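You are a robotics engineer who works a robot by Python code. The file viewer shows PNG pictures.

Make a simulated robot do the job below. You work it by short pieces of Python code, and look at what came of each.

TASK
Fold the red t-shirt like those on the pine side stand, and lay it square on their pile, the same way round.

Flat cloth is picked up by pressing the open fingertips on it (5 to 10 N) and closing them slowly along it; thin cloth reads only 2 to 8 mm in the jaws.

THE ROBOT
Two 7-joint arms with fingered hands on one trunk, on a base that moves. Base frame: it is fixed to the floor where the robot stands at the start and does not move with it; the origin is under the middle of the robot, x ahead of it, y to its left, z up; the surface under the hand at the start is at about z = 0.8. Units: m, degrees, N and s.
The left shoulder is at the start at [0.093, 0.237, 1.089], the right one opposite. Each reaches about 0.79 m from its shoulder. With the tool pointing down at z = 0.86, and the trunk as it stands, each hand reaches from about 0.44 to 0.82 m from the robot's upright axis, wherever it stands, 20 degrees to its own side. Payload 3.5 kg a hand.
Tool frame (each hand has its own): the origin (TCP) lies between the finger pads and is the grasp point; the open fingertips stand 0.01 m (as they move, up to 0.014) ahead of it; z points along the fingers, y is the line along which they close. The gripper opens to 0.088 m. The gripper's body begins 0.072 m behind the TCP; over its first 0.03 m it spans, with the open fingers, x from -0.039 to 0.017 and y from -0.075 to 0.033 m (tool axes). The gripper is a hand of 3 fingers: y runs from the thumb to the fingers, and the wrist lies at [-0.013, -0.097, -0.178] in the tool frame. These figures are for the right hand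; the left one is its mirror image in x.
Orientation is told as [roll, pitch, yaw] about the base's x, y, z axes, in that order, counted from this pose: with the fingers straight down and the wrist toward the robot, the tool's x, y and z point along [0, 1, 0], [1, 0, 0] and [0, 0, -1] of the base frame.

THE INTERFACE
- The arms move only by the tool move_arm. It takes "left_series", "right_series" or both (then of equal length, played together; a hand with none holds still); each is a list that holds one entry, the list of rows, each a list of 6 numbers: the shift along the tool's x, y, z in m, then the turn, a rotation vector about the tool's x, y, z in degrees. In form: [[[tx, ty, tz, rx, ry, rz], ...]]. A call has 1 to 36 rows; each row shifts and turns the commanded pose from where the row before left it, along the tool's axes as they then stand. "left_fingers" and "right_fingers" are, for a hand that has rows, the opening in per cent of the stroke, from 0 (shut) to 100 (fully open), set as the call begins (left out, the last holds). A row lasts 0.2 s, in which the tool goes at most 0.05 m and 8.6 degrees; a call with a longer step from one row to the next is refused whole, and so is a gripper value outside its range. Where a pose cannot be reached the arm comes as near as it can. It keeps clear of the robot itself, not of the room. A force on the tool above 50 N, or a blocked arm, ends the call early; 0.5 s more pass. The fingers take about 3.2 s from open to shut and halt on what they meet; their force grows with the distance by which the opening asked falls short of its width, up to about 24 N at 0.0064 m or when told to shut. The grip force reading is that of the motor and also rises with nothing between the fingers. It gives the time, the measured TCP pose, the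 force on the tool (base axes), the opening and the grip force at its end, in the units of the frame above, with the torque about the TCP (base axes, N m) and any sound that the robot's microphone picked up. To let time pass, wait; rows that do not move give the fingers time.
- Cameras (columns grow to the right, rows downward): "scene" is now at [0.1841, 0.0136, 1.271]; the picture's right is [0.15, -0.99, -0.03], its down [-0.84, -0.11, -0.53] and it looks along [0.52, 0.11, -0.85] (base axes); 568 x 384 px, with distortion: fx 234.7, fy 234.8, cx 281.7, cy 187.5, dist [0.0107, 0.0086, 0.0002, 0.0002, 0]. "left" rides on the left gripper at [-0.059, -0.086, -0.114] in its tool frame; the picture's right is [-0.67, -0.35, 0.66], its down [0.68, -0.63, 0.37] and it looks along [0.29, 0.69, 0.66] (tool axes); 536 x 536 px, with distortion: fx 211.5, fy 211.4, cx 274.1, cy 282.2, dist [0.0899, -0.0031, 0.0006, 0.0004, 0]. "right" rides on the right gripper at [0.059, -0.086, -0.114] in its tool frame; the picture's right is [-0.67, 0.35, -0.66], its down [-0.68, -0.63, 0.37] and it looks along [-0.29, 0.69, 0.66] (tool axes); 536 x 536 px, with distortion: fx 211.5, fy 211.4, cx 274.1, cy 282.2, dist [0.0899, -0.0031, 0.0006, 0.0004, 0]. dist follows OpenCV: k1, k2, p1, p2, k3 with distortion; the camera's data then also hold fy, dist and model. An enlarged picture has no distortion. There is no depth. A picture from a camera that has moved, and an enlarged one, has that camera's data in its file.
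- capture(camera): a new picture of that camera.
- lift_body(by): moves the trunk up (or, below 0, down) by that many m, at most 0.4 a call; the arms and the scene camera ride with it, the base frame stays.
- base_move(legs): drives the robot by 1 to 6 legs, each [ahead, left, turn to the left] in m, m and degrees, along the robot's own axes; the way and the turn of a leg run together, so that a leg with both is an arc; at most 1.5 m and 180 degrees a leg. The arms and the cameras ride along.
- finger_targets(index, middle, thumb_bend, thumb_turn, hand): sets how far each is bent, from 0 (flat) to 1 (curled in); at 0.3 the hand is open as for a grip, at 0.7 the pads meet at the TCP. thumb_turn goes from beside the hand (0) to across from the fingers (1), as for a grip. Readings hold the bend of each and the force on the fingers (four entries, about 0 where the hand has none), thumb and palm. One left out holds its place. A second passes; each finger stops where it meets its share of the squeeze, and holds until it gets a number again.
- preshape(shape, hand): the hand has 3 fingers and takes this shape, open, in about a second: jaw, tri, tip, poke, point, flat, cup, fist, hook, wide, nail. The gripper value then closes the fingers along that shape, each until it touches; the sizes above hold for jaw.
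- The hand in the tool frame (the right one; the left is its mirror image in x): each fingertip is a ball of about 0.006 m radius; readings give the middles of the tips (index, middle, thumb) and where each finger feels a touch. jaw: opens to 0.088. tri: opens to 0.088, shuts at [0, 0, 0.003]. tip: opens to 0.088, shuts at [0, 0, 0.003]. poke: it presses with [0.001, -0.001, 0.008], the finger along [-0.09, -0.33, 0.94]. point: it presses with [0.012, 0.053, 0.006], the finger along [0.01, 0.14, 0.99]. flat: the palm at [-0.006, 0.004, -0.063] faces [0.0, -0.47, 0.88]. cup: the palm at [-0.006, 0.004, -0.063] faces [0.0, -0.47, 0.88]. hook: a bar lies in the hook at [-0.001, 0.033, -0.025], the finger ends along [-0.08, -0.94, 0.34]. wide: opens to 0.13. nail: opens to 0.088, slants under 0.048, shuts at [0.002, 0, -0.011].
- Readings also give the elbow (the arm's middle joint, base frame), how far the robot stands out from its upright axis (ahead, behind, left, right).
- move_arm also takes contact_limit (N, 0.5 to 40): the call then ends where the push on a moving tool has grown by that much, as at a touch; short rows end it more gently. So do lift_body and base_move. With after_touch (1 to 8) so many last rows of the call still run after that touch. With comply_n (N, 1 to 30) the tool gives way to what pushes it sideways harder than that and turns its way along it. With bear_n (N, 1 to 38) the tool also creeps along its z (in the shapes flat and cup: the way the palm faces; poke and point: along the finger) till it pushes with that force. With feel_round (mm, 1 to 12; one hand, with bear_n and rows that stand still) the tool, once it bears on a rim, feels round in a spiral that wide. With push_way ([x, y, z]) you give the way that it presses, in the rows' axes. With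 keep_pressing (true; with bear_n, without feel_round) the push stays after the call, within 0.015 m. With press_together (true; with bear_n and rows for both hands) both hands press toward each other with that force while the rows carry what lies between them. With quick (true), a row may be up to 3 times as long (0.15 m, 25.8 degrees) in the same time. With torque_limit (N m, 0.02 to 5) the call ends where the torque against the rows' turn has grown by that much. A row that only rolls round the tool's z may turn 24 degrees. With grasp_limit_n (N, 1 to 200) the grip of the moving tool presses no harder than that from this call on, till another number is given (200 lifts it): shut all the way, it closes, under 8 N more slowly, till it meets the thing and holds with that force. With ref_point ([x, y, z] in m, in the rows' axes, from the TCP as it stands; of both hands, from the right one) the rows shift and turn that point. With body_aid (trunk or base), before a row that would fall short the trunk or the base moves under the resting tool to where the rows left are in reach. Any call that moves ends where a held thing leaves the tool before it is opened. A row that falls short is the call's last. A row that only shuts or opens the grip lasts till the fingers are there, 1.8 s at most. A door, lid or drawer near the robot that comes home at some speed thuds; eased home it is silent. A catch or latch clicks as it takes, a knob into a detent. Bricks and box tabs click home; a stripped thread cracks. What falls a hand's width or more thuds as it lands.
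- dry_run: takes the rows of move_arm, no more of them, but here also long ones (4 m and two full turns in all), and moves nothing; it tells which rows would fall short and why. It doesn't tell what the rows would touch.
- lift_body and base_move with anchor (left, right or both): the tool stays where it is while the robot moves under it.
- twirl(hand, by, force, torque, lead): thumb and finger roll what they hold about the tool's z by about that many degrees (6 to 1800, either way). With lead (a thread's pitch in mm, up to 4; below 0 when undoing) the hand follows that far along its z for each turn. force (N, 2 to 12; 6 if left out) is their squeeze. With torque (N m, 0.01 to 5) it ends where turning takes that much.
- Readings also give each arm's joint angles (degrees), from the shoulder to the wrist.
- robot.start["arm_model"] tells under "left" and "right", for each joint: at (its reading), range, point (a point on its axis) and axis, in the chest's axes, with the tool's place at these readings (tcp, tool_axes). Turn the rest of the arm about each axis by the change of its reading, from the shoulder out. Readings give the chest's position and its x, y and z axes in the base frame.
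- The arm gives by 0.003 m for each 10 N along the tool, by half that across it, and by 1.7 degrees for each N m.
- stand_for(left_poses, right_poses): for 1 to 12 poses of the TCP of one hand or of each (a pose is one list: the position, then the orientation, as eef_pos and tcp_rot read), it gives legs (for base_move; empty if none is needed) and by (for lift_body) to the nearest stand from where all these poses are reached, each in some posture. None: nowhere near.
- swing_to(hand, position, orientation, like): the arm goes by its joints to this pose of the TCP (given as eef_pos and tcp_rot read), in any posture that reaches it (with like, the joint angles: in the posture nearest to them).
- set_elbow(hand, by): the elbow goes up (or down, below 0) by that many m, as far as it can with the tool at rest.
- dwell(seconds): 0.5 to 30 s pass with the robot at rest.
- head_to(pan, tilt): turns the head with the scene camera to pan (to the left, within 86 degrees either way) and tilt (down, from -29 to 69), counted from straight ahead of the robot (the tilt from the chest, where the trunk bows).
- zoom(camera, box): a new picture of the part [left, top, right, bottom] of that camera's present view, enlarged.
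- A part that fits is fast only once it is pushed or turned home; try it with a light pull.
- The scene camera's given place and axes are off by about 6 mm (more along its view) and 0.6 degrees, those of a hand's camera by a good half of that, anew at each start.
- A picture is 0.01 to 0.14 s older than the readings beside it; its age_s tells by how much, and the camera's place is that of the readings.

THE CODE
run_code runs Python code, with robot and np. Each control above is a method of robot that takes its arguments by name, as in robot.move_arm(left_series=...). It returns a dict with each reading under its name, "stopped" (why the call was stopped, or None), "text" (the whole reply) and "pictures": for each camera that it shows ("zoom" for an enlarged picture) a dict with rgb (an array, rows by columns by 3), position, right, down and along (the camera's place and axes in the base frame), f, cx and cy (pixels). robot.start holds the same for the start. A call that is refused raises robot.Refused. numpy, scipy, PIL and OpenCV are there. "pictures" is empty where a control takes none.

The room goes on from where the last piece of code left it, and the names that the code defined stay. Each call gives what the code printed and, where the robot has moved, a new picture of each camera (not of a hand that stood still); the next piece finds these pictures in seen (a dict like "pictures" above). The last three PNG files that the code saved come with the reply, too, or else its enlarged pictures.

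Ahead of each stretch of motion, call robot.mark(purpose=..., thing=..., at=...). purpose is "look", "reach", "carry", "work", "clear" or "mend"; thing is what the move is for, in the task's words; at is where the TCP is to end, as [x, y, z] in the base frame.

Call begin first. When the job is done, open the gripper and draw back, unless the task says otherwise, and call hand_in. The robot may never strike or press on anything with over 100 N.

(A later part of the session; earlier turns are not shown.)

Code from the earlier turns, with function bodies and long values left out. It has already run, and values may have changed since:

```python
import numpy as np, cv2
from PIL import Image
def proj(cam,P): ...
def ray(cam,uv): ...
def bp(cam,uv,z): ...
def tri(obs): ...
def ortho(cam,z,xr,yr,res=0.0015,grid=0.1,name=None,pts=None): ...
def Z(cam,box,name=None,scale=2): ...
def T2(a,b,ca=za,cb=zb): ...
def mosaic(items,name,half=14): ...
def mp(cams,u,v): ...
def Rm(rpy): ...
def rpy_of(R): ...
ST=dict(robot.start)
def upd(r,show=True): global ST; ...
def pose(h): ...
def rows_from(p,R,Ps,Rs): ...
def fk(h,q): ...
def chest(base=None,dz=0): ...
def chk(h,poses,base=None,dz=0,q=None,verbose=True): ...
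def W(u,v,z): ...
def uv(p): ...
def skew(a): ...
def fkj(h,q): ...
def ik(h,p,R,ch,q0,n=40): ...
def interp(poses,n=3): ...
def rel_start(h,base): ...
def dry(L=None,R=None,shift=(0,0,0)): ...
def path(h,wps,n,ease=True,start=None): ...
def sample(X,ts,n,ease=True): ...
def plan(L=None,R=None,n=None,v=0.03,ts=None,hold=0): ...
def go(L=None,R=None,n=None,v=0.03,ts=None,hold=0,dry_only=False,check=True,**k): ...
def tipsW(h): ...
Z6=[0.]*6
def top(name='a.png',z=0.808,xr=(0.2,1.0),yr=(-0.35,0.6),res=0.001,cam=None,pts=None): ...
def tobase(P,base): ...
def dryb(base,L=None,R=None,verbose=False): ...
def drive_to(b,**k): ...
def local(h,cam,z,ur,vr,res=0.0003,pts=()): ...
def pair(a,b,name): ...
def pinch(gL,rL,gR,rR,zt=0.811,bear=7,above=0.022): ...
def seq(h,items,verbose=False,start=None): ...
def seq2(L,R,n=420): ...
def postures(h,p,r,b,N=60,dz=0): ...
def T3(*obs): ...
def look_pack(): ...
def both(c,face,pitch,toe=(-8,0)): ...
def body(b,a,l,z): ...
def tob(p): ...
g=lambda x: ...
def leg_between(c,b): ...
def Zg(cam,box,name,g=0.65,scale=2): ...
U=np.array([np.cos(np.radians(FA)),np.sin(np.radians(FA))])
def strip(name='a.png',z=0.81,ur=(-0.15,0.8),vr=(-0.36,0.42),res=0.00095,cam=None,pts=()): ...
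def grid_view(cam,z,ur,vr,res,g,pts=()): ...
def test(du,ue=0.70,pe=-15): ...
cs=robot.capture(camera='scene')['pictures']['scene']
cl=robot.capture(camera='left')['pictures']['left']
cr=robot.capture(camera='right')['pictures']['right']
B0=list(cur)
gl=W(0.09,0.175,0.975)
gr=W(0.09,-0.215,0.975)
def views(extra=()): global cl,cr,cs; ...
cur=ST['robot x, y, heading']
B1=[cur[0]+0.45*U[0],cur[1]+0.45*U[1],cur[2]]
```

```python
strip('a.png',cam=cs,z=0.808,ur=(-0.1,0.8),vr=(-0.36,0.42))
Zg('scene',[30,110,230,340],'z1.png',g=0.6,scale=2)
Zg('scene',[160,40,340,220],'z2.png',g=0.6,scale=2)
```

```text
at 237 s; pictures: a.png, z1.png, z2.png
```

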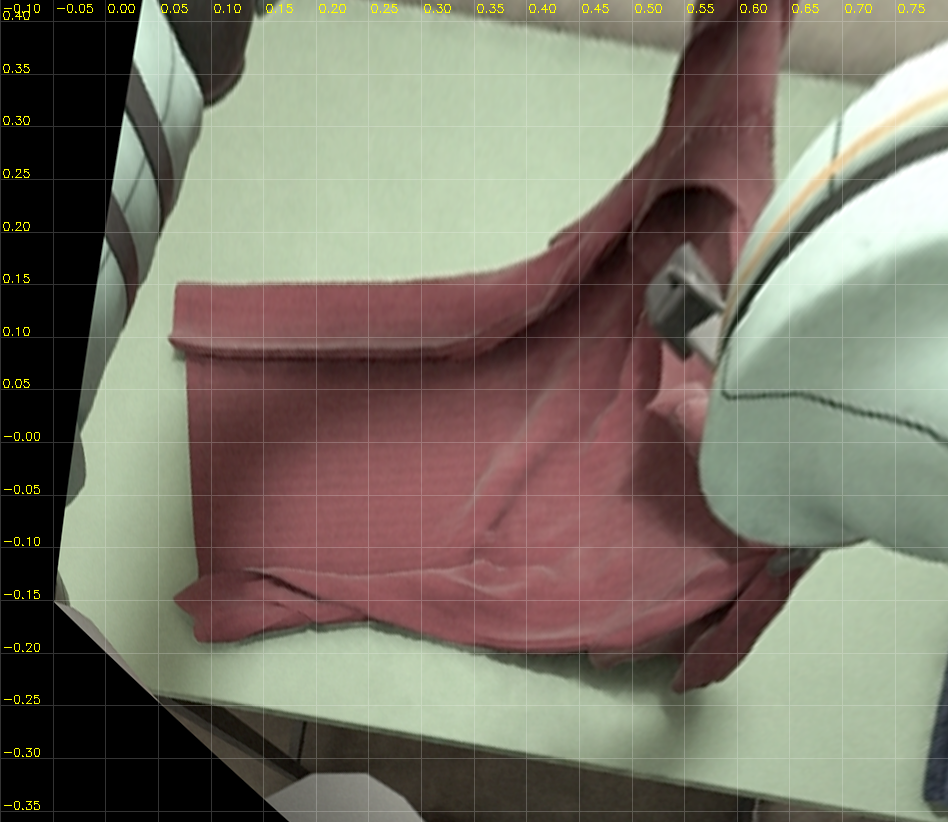

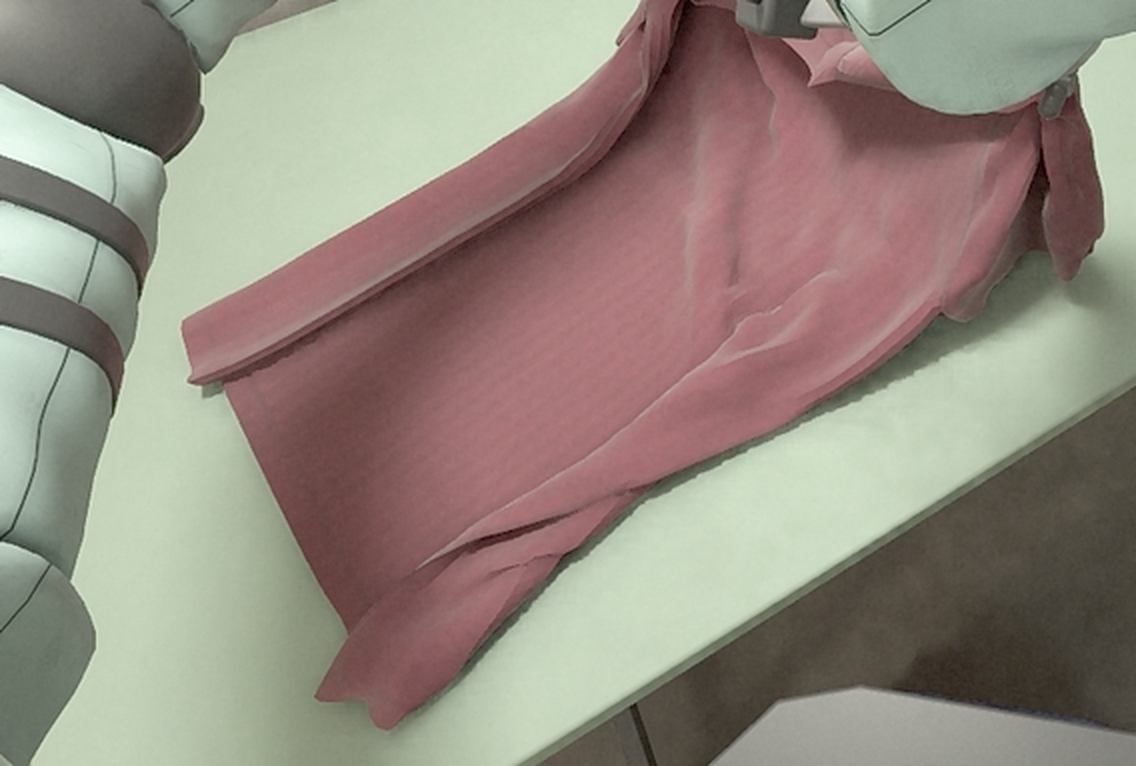

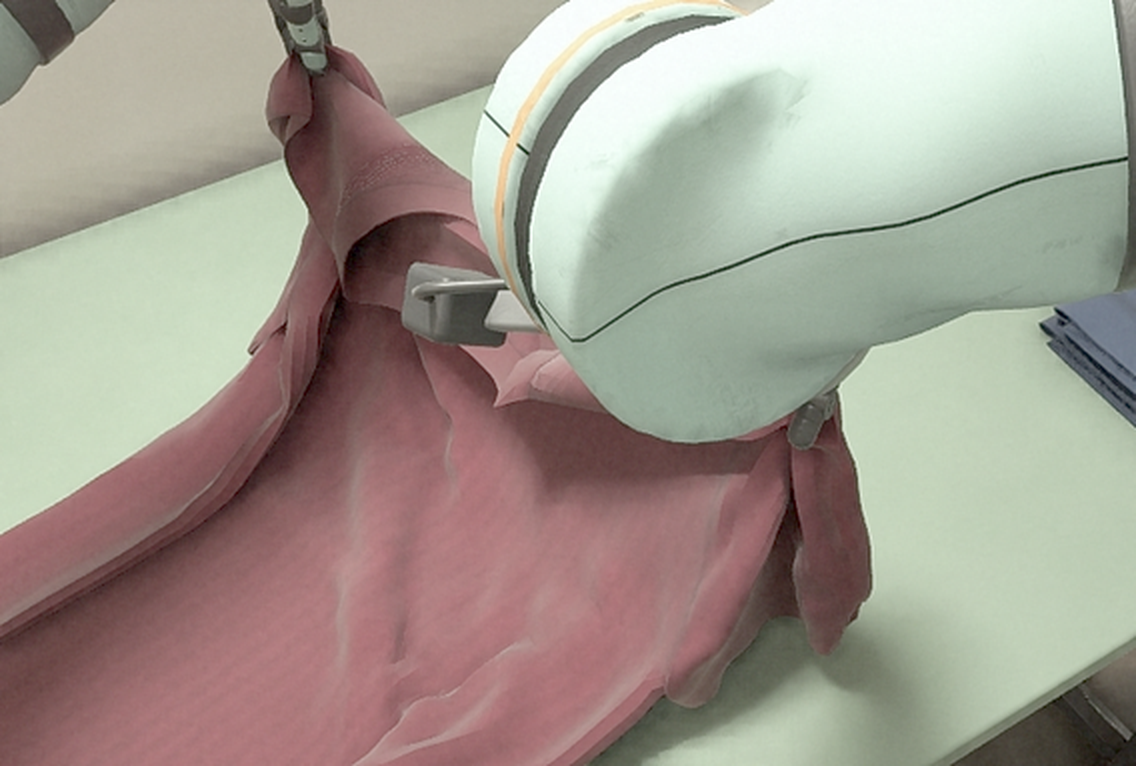

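```python
z2=Z('scene',[160,40,340,220])
p,e=tri([(z2,(497/2,404/2)),(cr,(25,190))]);print('near neck',p,uv(p),e)
p,e=tri([(z2,(286/2,147/2)),(cl,(301,421))]);print('left shoulder pt',p,uv(p),e)
p,e=tri([(z2,(826/2,653/2)),(cr,(197,398))]);print('right sleeve tip?',p,uv(p),e)
print(uv(cs['position']),cs['position'])
for h in ('left','right'): print(h,[ (uv(t),round(t[2],3)) for t in tipsW(h)])
cur=ST['robot x, y, heading'];B1=list(cur)
for B2 in (B1,[0.03,0.15,-40],[0.04,0.10,-35]):
  for yl,pl in ((-20,-12),(-25,-20)):
    L=[(B2,W(0.54,0.179,0.975),[0,-12,-20]),(B2,W(0.61,0.185,0.90),[0,pl,yl]),(B2,W(0.655,0.19,0.835),[0,pl,yl])]
    R=[(B2,W(0.54,-0.211,0.975),[0,-5,-60]),(B2,W(0.62,-0.215,0.90),[0,-5,-61]),(B2,W(0.67,-0.22,0.835),[0,-5,-61])]
    print(B2,yl,pl,seq2(L,R))
```

```text
near neck [0.53414469 0.00132324 0.87539483] [ 0.488 -0.032] [array([1. , 0.1]), array([-2.3, -1.2])]
left shoulder pt [0.72177534 0.01924009 0.93824901] [0.49  0.156] [array([0.5, 0.3]), array([-1., -0.])]
right sleeve tip? [ 0.32214568 -0.06218768  0.84046649] [ 0.529 -0.25 ] [array([ 3.9, -3.9]), array([-5.4,  3.8])]
[ 0.32  -0.407] [0.1439 0.1289 1.2717]
left [(array([0.544, 0.18 ]), np.float64(0.973)), (array([0.532, 0.186]), np.float64(0.971)), (array([0.535, 0.173]), np.float64(0.969))]
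right [(array([ 0.554, -0.198]), np.float64(0.973)), (array([ 0.532, -0.223]), np.float64(0.976)), (array([ 0.548, -0.207]), np.float64(0.977))]
[0.0018, 0.248, -44.6] -20 -12 left hand would fall short: row 3 (row 3: the arm is stretched; short by 0.031 m and 0.0 degrees; the last pose is in reach with the trunk moved by -0.15 m; with body_aid the robot looks for a place from which the rows are in reach)
[0.0018, 0.248, -44.6] -25 -20 every row is in reach
[0.03, 0.15, -40] -20 -12 every row is in reach
[0.03, 0.15, -40] -25 -20 every row is in reach
[0.04, 0.1, -35] -20 -12 right hand would fall short: row 3 (row 3: the arm would meet the robot's body; short by 0.062 m and 0.0 degrees; another posture of the arm reaches the last pose; with body_aid the robot looks for a place from which the rows are in reach)
[0.04, 0.1, -35] -25 -20 right hand would fall short: row 3 (row 3: the arm would meet the robot's body; short by 0.062 m and 0.0 degrees; another posture of the arm reaches the last pose; with body_aid the robot looks for a place from which the rows are in reach)
at 237 s; pictures: scene, 378_zoom.png
```

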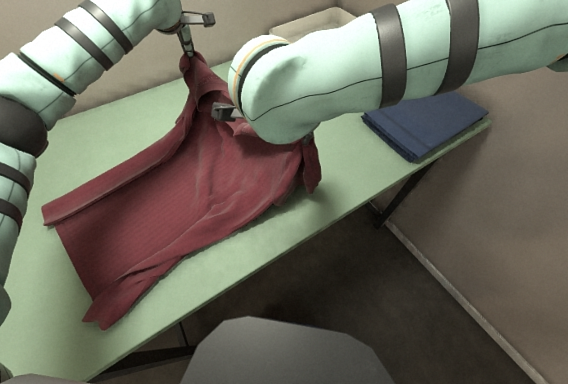

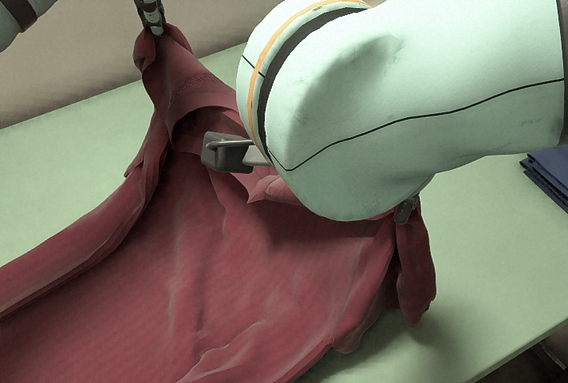

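```python
gl=W(0.645,0.172,0.84);gr=W(0.66,-0.218,0.84)
robot.mark(purpose='mend',thing='red t-shirt',at=[float(x) for x in gl])
r=go(L=[(W(0.585,0.18,0.93),[0,-16,-23]),(W(0.625,0.178,0.88),[0,-19,-25]),(gl,[0,-21,-25])],R=[(W(0.59,-0.213,0.93),[0,-5,-61]),(W(0.635,-0.215,0.88),[0,-5,-61]),(gr,[0,-5,-61])],v=0.018)
views()
strip('a.png',cam=cs,z=0.808,ur=(-0.1,0.85),vr=(-0.36,0.42))
```

```text
t 239.6 stopped None base [0.0018, 0.248, -44.6]
  left [0.7544, -0.1342, 0.8401] [-0.1, -21.0, -25.0] F [-0.3, 2.6, 0.2] w 0.0 gf 23.5 ff [0.0, 0.0, 0.1, 0.0, 0.0, 0.0]
  right [0.367, -0.1894, 0.8404] [0.1, -5.1, -60.9] F [-1.0, 0.6, -1.0] w 0.0 gf 24.2 ff [0.0, 0.1, 0.1, 0.1, 0.0, 0.1]
at 240 s; pictures: scene, right, left, s.png, h.png, a.png
```

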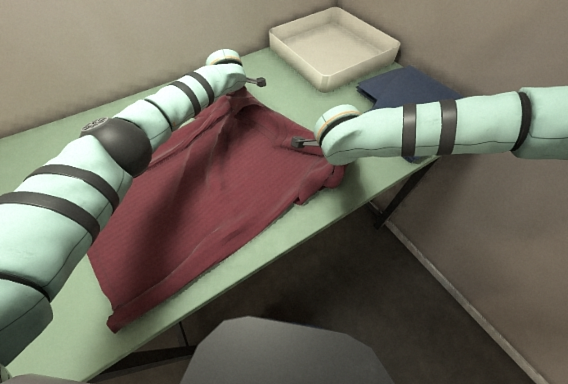

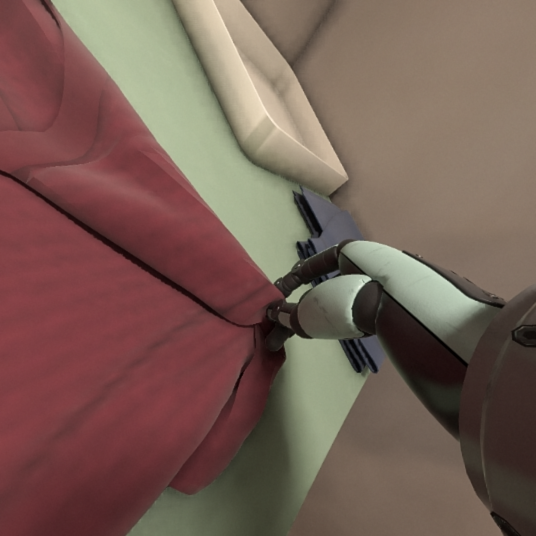

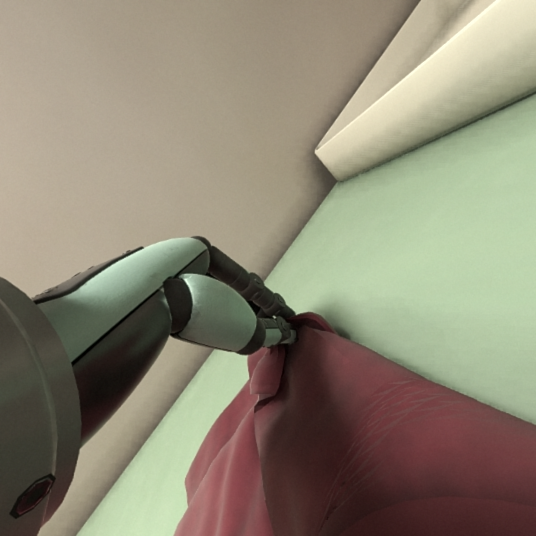

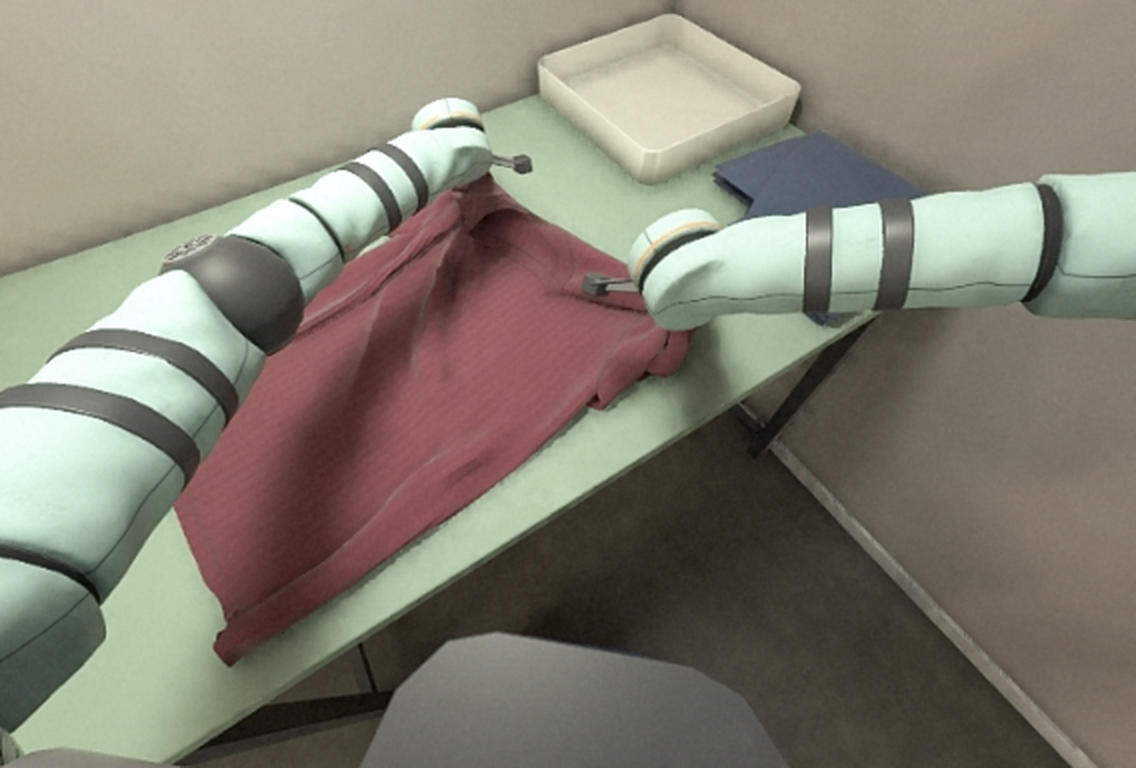

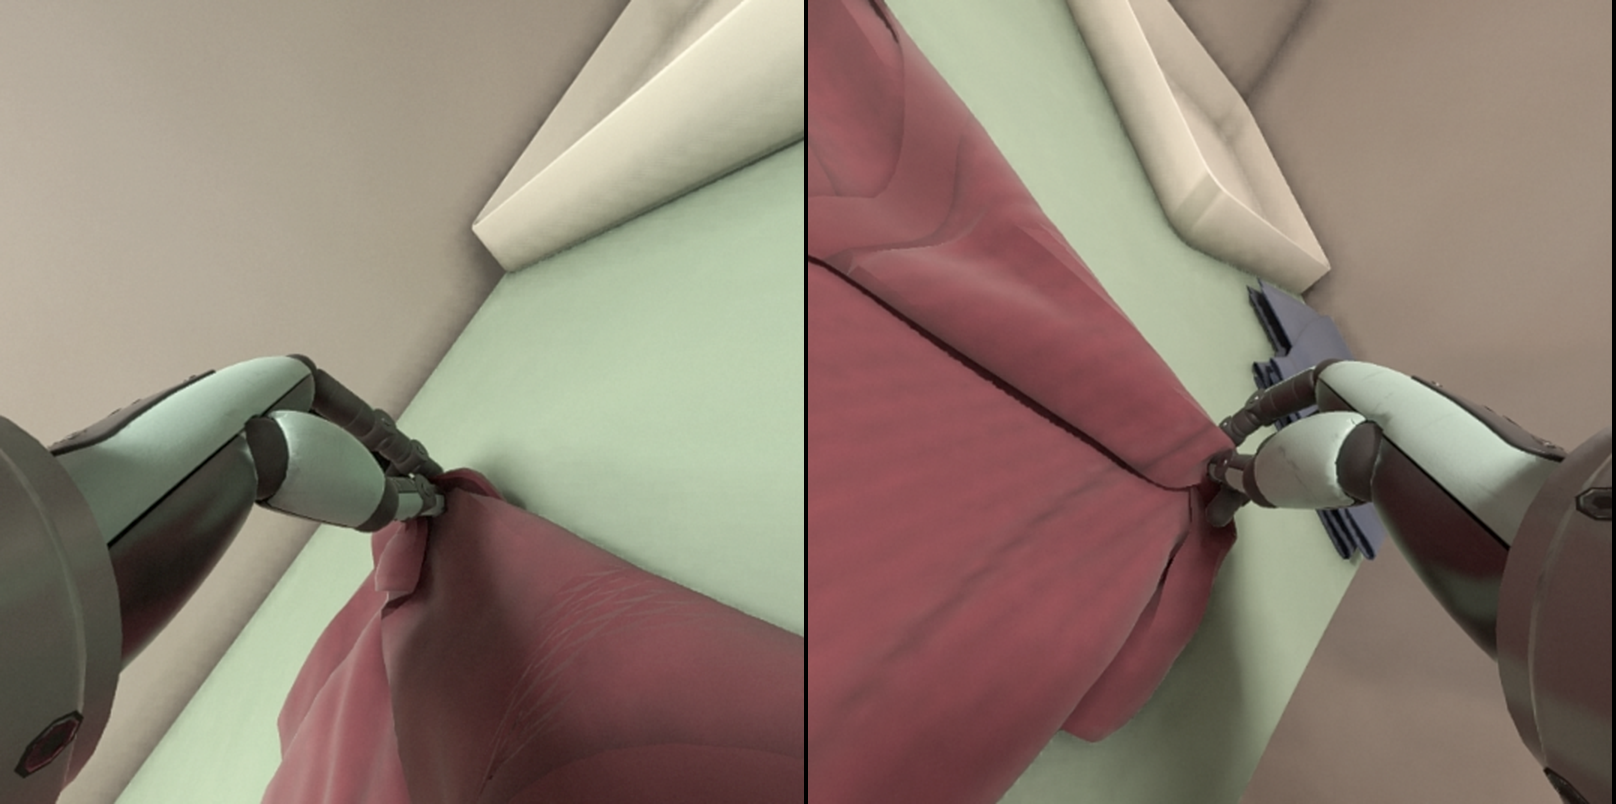

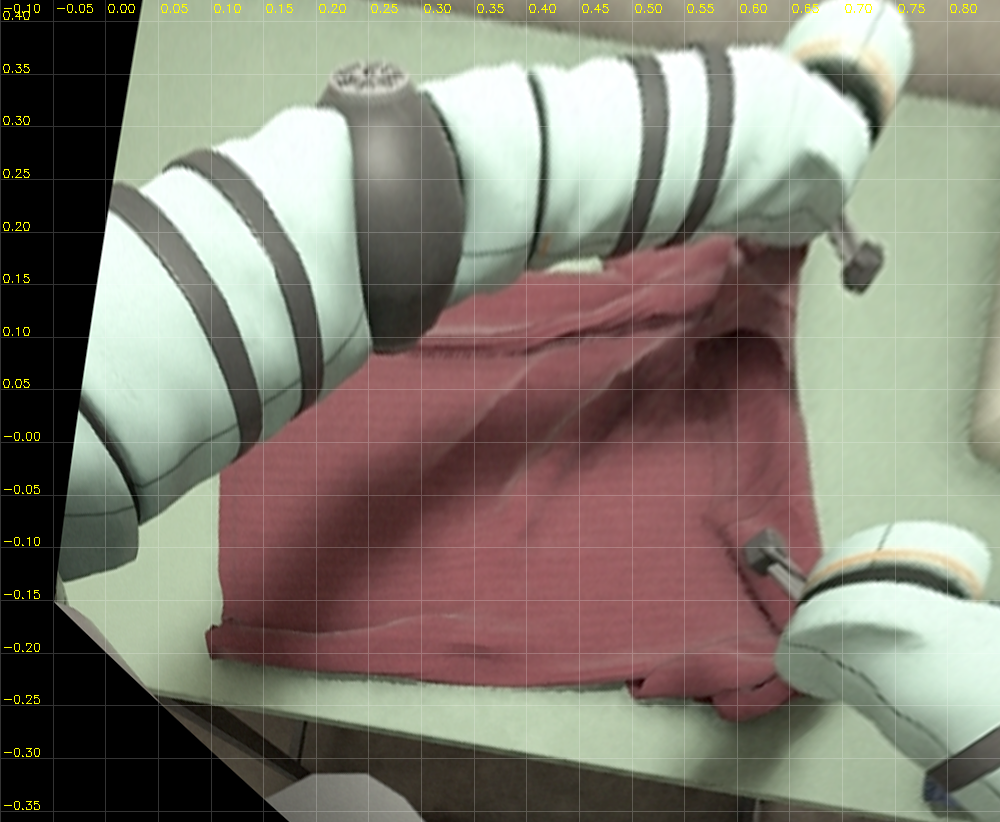

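```python
za=Zg('scene',[270,130,370,220],'z1.png',g=0.6,scale=2)
zb=Zg('right',[130,270,370,510],'z2.png',g=0.6,scale=2)
zc=Zg('scene',[140,80,290,190],'z3.png',g=0.6,scale=2)
```

```text
at 240 s; pictures: z1.png, z2.png, z3.png
```

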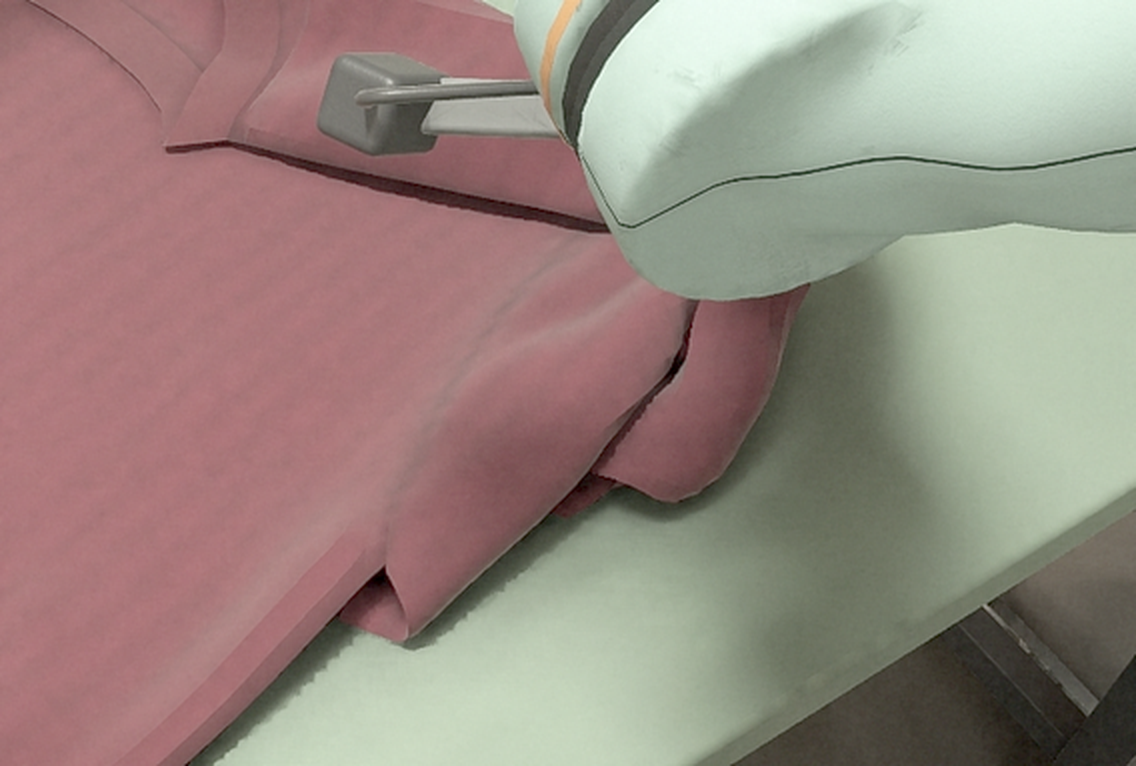

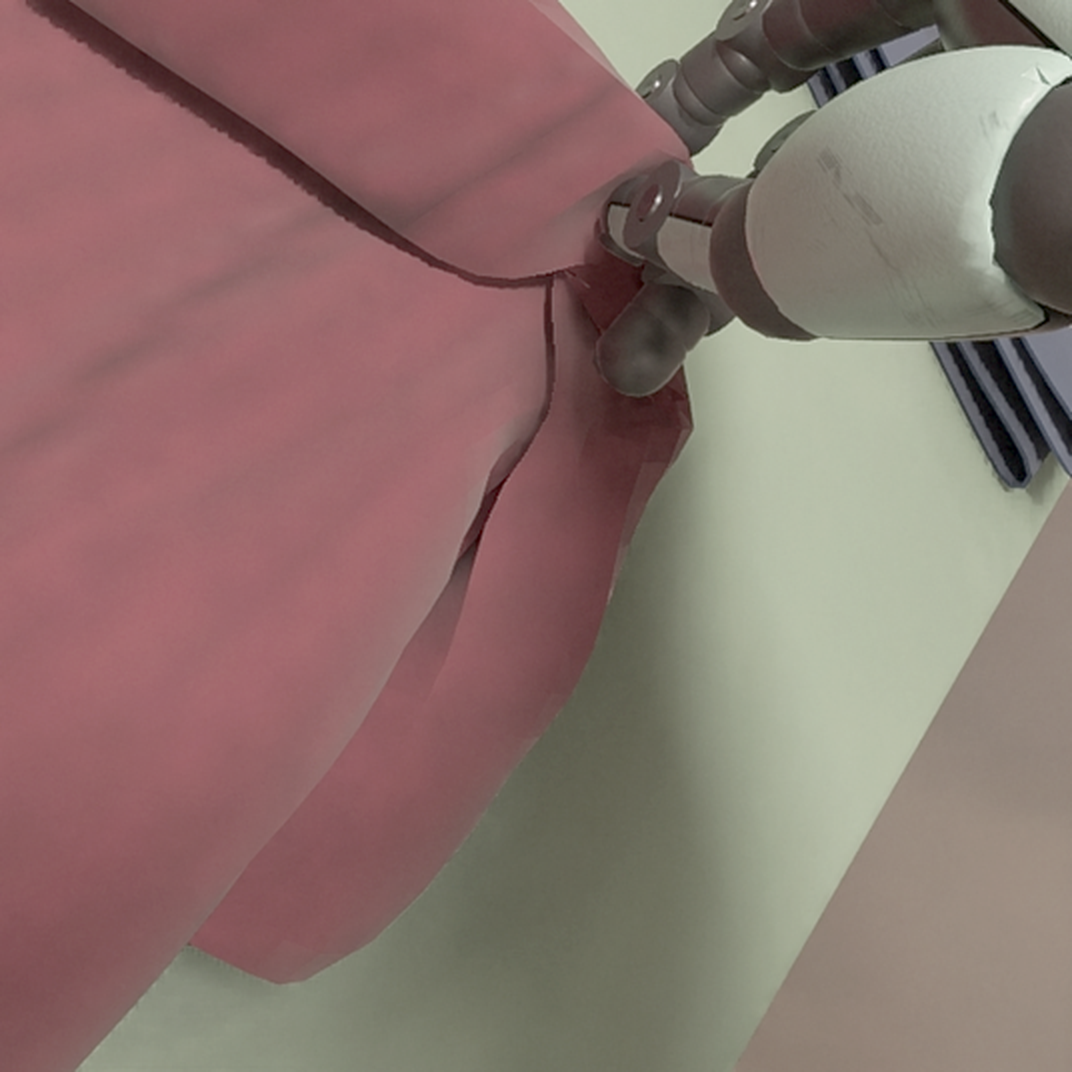

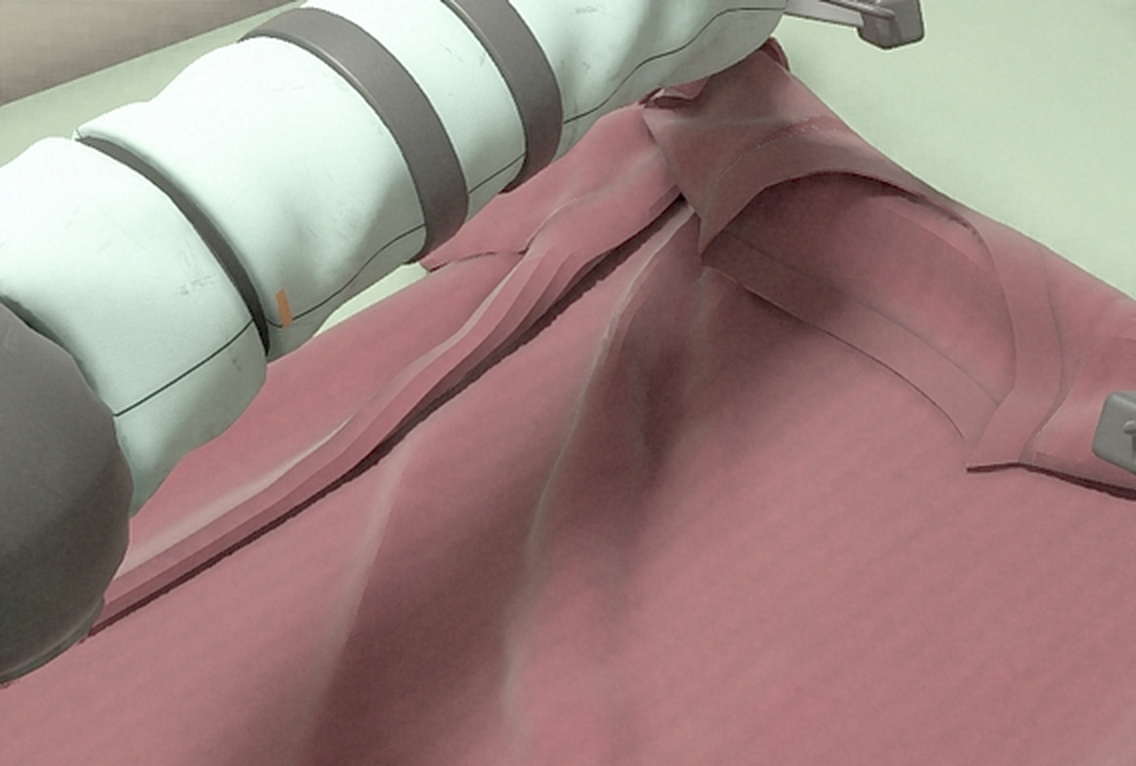

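```python
for n,px,z in (('jeans corner top',(714,172),0.83),('jeans corner low',(716,185),0.805),('tray corner low',(650,184),0.802),('tray corner top',(650,150),0.88),('tray far low',(541,97),0.802)):
    p=bp(cs,(px[0]/2,px[1]/2),z);print(n,np.round(p,3),uv(p))
gl=W(0.575,0.125,0.905);gr=W(0.585,-0.13,0.905)
print(seq2([(B1,gl,[0,-18,-50]),(B1,W(0.55,0.095,0.825),[0,-22,-60]),(B1,W(0.78,0.095,0.825),[0,-28,-60])],[(B1,gr,[0,-10,-61]),(B1,W(0.56,-0.095,0.825),[0,-15,-65]),(B1,W(0.78,-0.095,0.825),[0,-15,-65])]))
robot.mark(purpose='clear',thing='red t-shirt',at=[float(x) for x in gl])
r=upd(robot.move_arm(left_series=[[Z6]],right_series=[[Z6]],left_fingers=40,right_fingers=40))
pl,_=pose('left');pr,_=pose('right')
r=go(L=[(pl+[0,0,0.045],[0,-20,-28]),(gl,[0,-18,-50])],R=[(pr+[0,0,0.045],[0,-6,-61]),(gr,[0,-10,-61])],v=0.022)
views()
strip('a.png',cam=cs,z=0.812,ur=(-0.05,0.9),vr=(-0.36,0.42))
```

```text
jeans corner top [ 0.529 -0.405  0.83 ] [ 0.892 -0.079]
jeans corner low [ 0.527 -0.415  0.805] [ 0.901 -0.083]
tray corner low [ 0.594 -0.341  0.802] [ 0.835 -0.009]
tray corner top [ 0.574 -0.312  0.88 ] [ 0.803 -0.025]
tray far low [ 0.909 -0.35   0.802] [0.876 0.304]
left hand would fall short: row 3 (row 3: the arm is stretched; short by 0.05 m and 1.0 degrees; the last pose is in reach with the trunk moved by -0.15 m; with body_aid the robot looks for a place from which the rows are in reach)
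t 241.5 stopped None base [0.0018, 0.248, -44.6]
  left [0.7538, -0.1342, 0.84] [-0.1, -21.0, -25.0] F [0.5, 1.8, 0.3] w 0.0352 gf 0.1 ff [0.0, 0.1, 0.0, 0.1, 0.0, 0.0]
  right [0.3672, -0.1897, 0.8396] [0.1, -5.1, -60.9] F [-1.4, 0.3, -1.1] w 0.0357 gf 0.1 ff [0.1, 0.1, 0.1, 0.0, 0.0, 0.0]
t 243.8 stopped None base [0.0018, 0.248, -44.6]
  left [0.6988, -0.0676, 0.9054] [0.1, -17.9, -49.8] F [-0.1, 0.5, -1.1] w 0.0352 gf 0.0 ff [0.0, 0.1, 0.1, 0.0, 0.0, 0.0]
  right [0.4468, -0.1049, 0.9054] [-0.3, -9.8, -61.0] F [0.1, -2.0, 0.0] w 0.0357 gf 0.2 ff [0.1, 0.0, 0.0, 0.0, 0.0, 0.0]
at 244 s; pictures: scene, right, left, s.png, h.png, a.png
```

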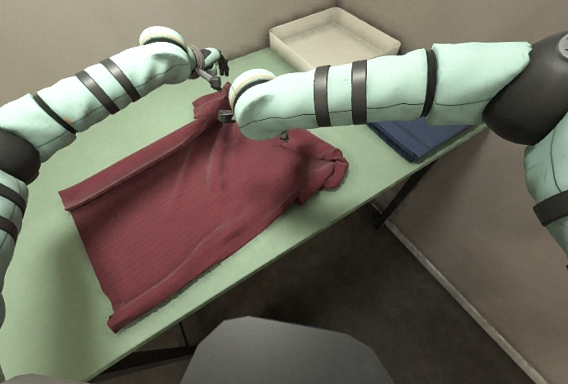

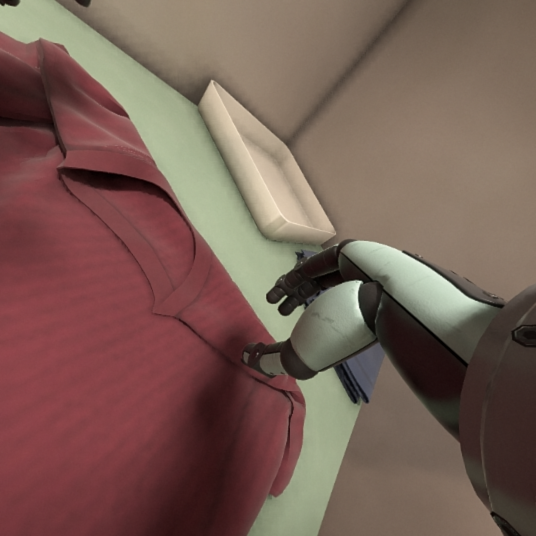

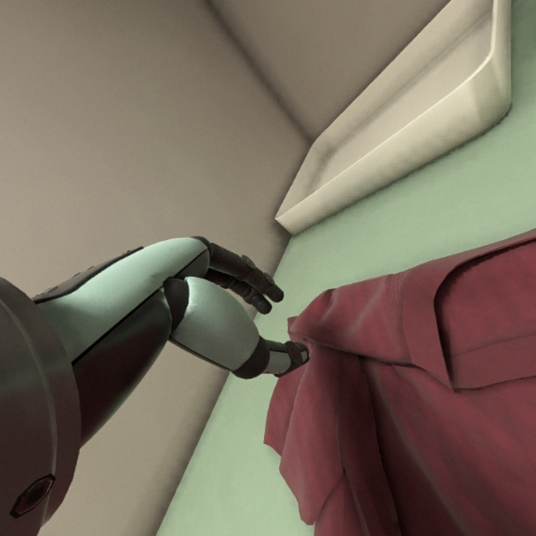

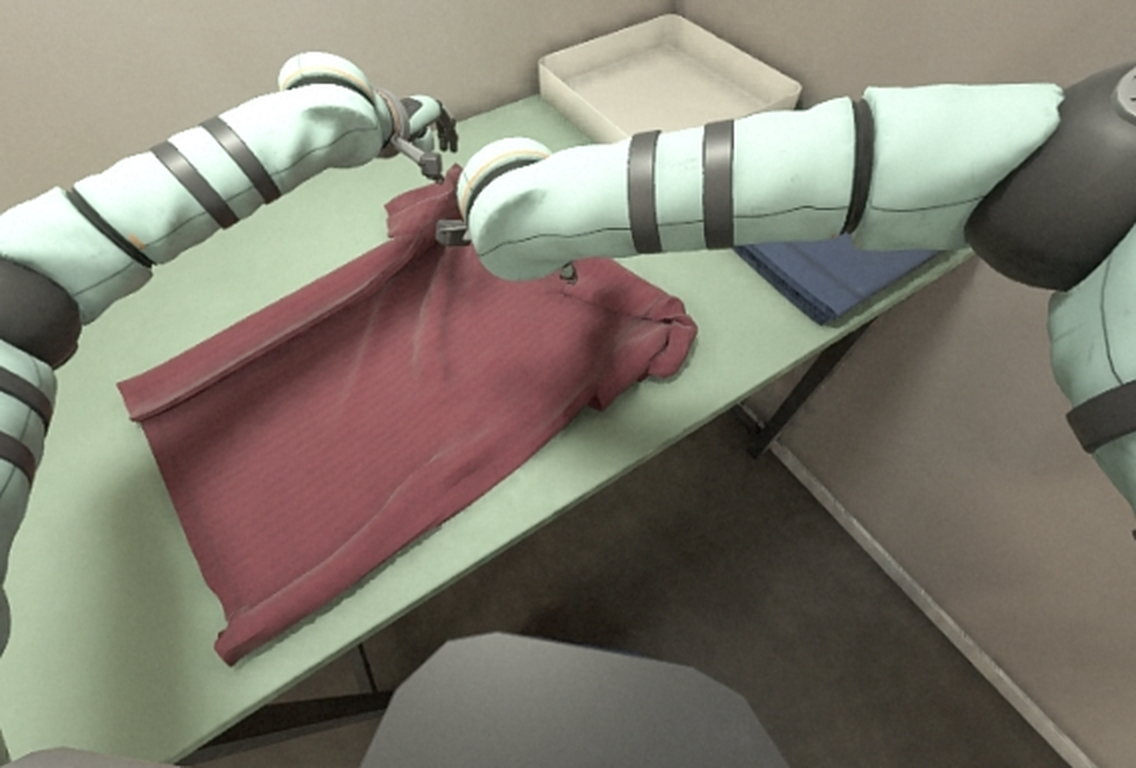

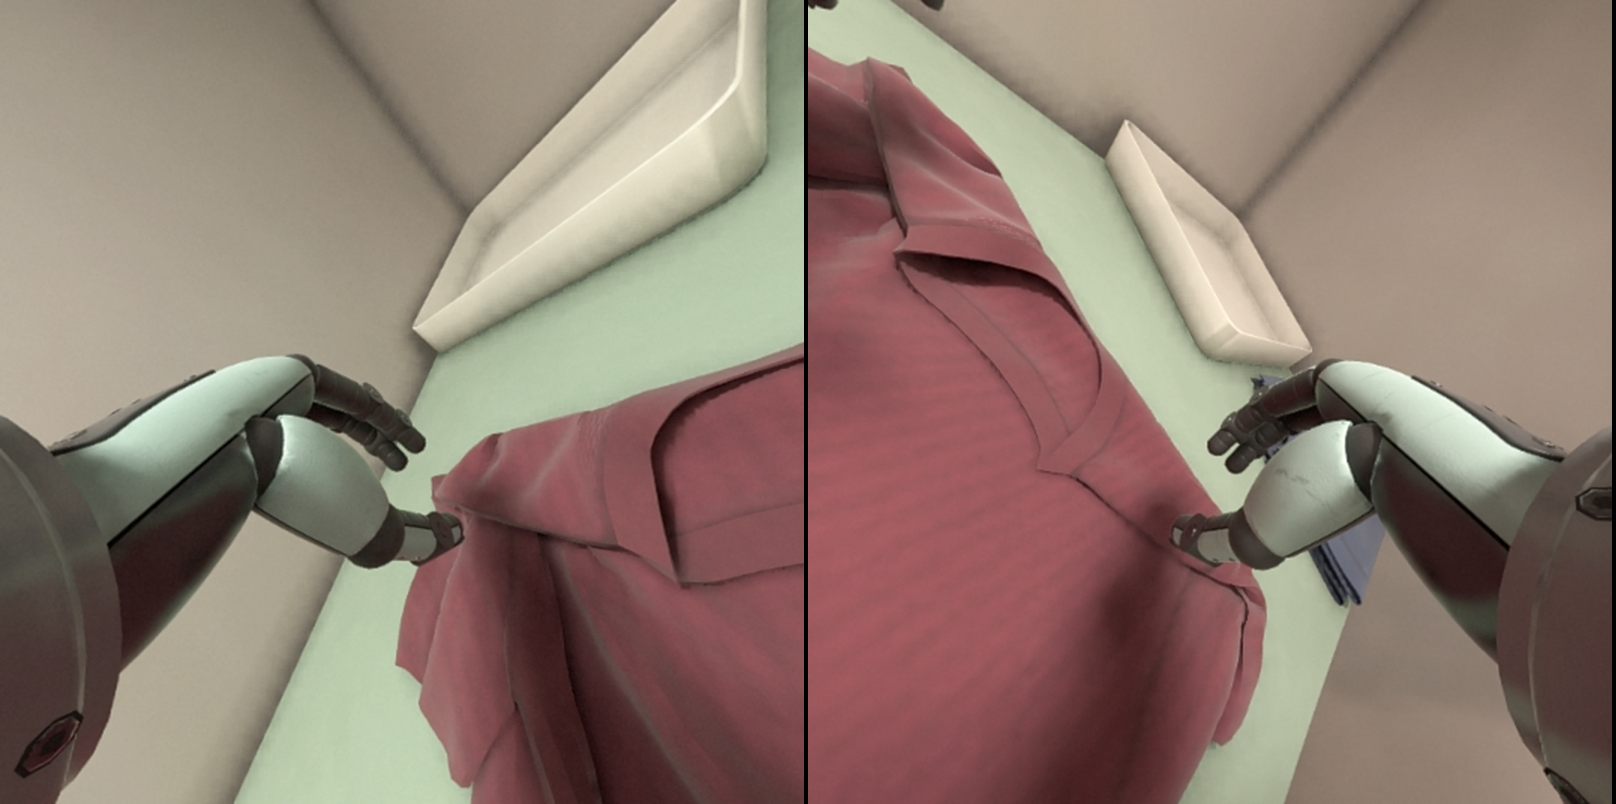

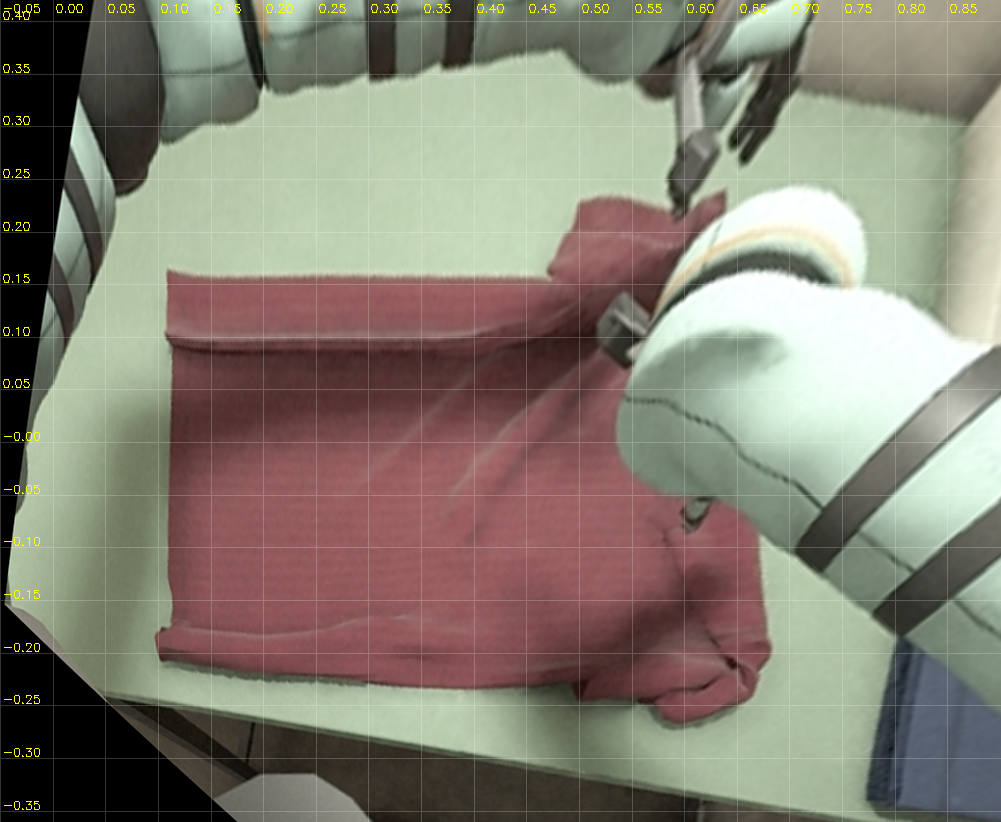

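```python
gL=grid_view(cl,0.818,(0.42,0.86),(-0.12,0.32),0.0006,.05)
gR=grid_view(cr,0.818,(0.42,0.86),(-0.30,0.14),0.0006,.05)
pair(gL,gR,'a.png')
def H(c,x,y): return (c,((x-(808 if x>806 else 0))/1.5,y/1.5))
for n,a,b in (('far neck',(683,585),(895,255)),('far rib seam',(622,548),(906,231)),('far shoulder pt',(437,497),(868,60))):
    p,e=tri([H(cl,*a),H(cr,*b)]);print(n,uv(p),round(p[2],3),e)
p,e=tri([(cs,(561/2,293/2)),H(cr,1038,470)]);print('near neck',uv(p),round(p[2],3),e)
p,e=tri([(cs,(458/2,164/2)),H(cl,433,478)]);print('far corner',uv(p),round(p[2],3),e)
p,e=tri([(cs,(386/2,206/2)),H(cl,397,664)]);print('far sleeve c1',uv(p),round(p[2],3),e)
p,e=tri([(cs,(390/2,238/2)),H(cl,462,786)]);print('far sleeve c2',uv(p),round(p[2],3),e)
```

```text
far neck [0.561 0.056] 0.828 [array([-0. ,  0.4]), array([0.4, 0.1])]
far rib seam [0.573 0.074] 0.828 [array([-0.1,  1.2]), array([1.4, 0.4])]
far shoulder pt [0.611 0.201] 0.833 [array([-0.2,  0.7]), array([1.3, 0.7])]
near neck [ 0.593 -0.067] 0.781 [array([-0.8,  1. ]), array([ 3.7, -1.7])]
far corner [0.627 0.205] 0.835 [array([-0.1, -1.1]), array([1.9, 1.6])]
far sleeve c1 [0.504 0.233] 0.806 [array([-0.3, -0.3]), array([1.1, 0.1])]
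far sleeve c2 [0.472 0.167] 0.804 [array([-0.1, -0.1]), array([ 0.5, -0.1])]
at 244 s; pictures: a.png
```

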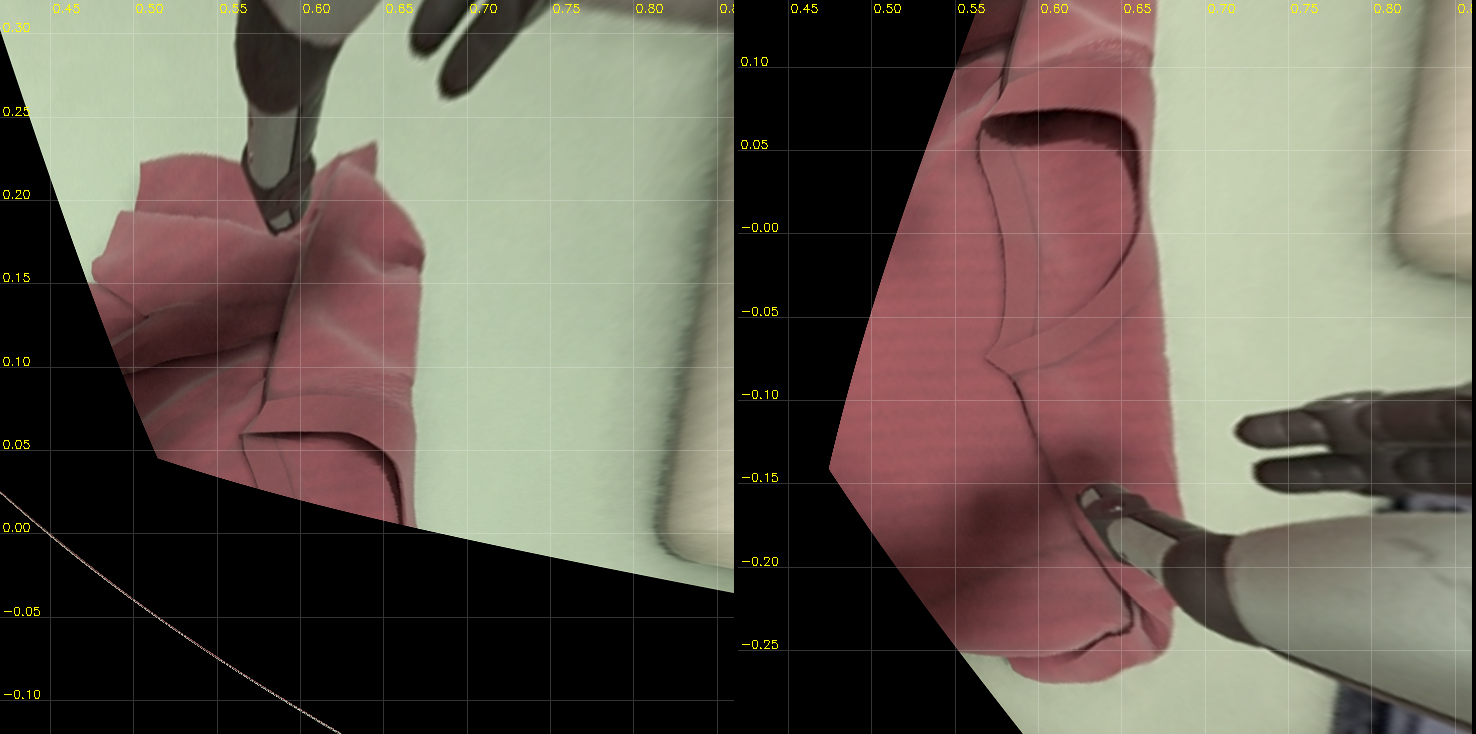

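```python
def tip_off(h,pct,rot,which=2):
    w=0.088*pct/100/2+0.0065
    t={2:[0,-w,0.004],0:[0.005,w,0.003],1:[-0.009,w,0.004]}[which];t=np.array(t,float)
    if h=='left': t[0]*=-1
    return Rm(rot)@t
def at_tip(h,u,v,zb,pct,rot,which=2): return W(u,v,zb+0.006)-tip_off(h,pct,rot,which)
print(ST['left_fingertips'],ST['right_fingertips'])
rL=[0,-24,-55];rR=[0,-20,-68];pc=15
L=[(at_tip('left',0.572,0.088,0.85,pc,rL),rL),(at_tip('left',0.582,0.086,0.822,pc,rL),rL),(at_tip('left',0.61,0.087,0.818,pc,rL),rL),(at_tip('left',0.655,0.088,0.815,pc,rL),rL)]
R=[(at_tip('right',0.572,-0.105,0.845,pc,rR),rR),(at_tip('right',0.584,-0.10,0.814,pc,rR),rR),(at_tip('right',0.612,-0.10,0.8125,pc,rR),rR),(at_tip('right',0.66,-0.10,0.8125,pc,rR),rR)]
robot.mark(purpose='mend',thing='red t-shirt',at=[float(x) for x in L[-1][0]])
r=go(L=L,R=R,v=0.012,left_fingers=pc,right_fingers=pc)
if r:
    for h in ('left','right'): print(h,[(uv(t).tolist(),round(float(t[2])-0.006,4)) for t in tipsW(h)])
    views()
    pair(grid_view(cl,0.818,(0.42,0.86),(-0.12,0.32),0.0006,.05),grid_view(cr,0.818,(0.42,0.86),(-0.30,0.14),0.0006,.05),'a.png')
```

```text
[[-0.0054, 0.0237, 0.0042], [0.0097, 0.0243, 0.0041], [0.0001, -0.0233, 0.0023]] [[0.0049, 0.0238, 0.003], [-0.01, 0.0229, 0.0032], [-0.0003, -0.0248, 0.0027]]
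t 247.3 stopped None base [0.0018, 0.248, -44.6]
  left [0.6769, -0.1606, 0.8299] [0.4, -23.8, -55.2] F [-0.6, 2.3, -0.6] w 0.0138 gf 0.0 ff [0.0, 0.1, 0.1, 0.0, 0.0, 0.0]
  right [0.4893, -0.1875, 0.8265] [0.1, -20.2, -67.8] F [0.3, 0.1, -0.3] w 0.0122 gf 0.2 ff [0.0, 0.0, 0.1, 0.0, 0.0, 0.0]
left [([0.677, 0.095], 0.8253), ([0.67, 0.106], 0.8262), ([0.655, 0.087], 0.8174)]
right [([0.681, -0.088], 0.8219), ([0.685, -0.101], 0.8215), ([0.661, -0.099], 0.8132)]
at 247 s; pictures: scene, right, left, s.png, h.png, a.png
```

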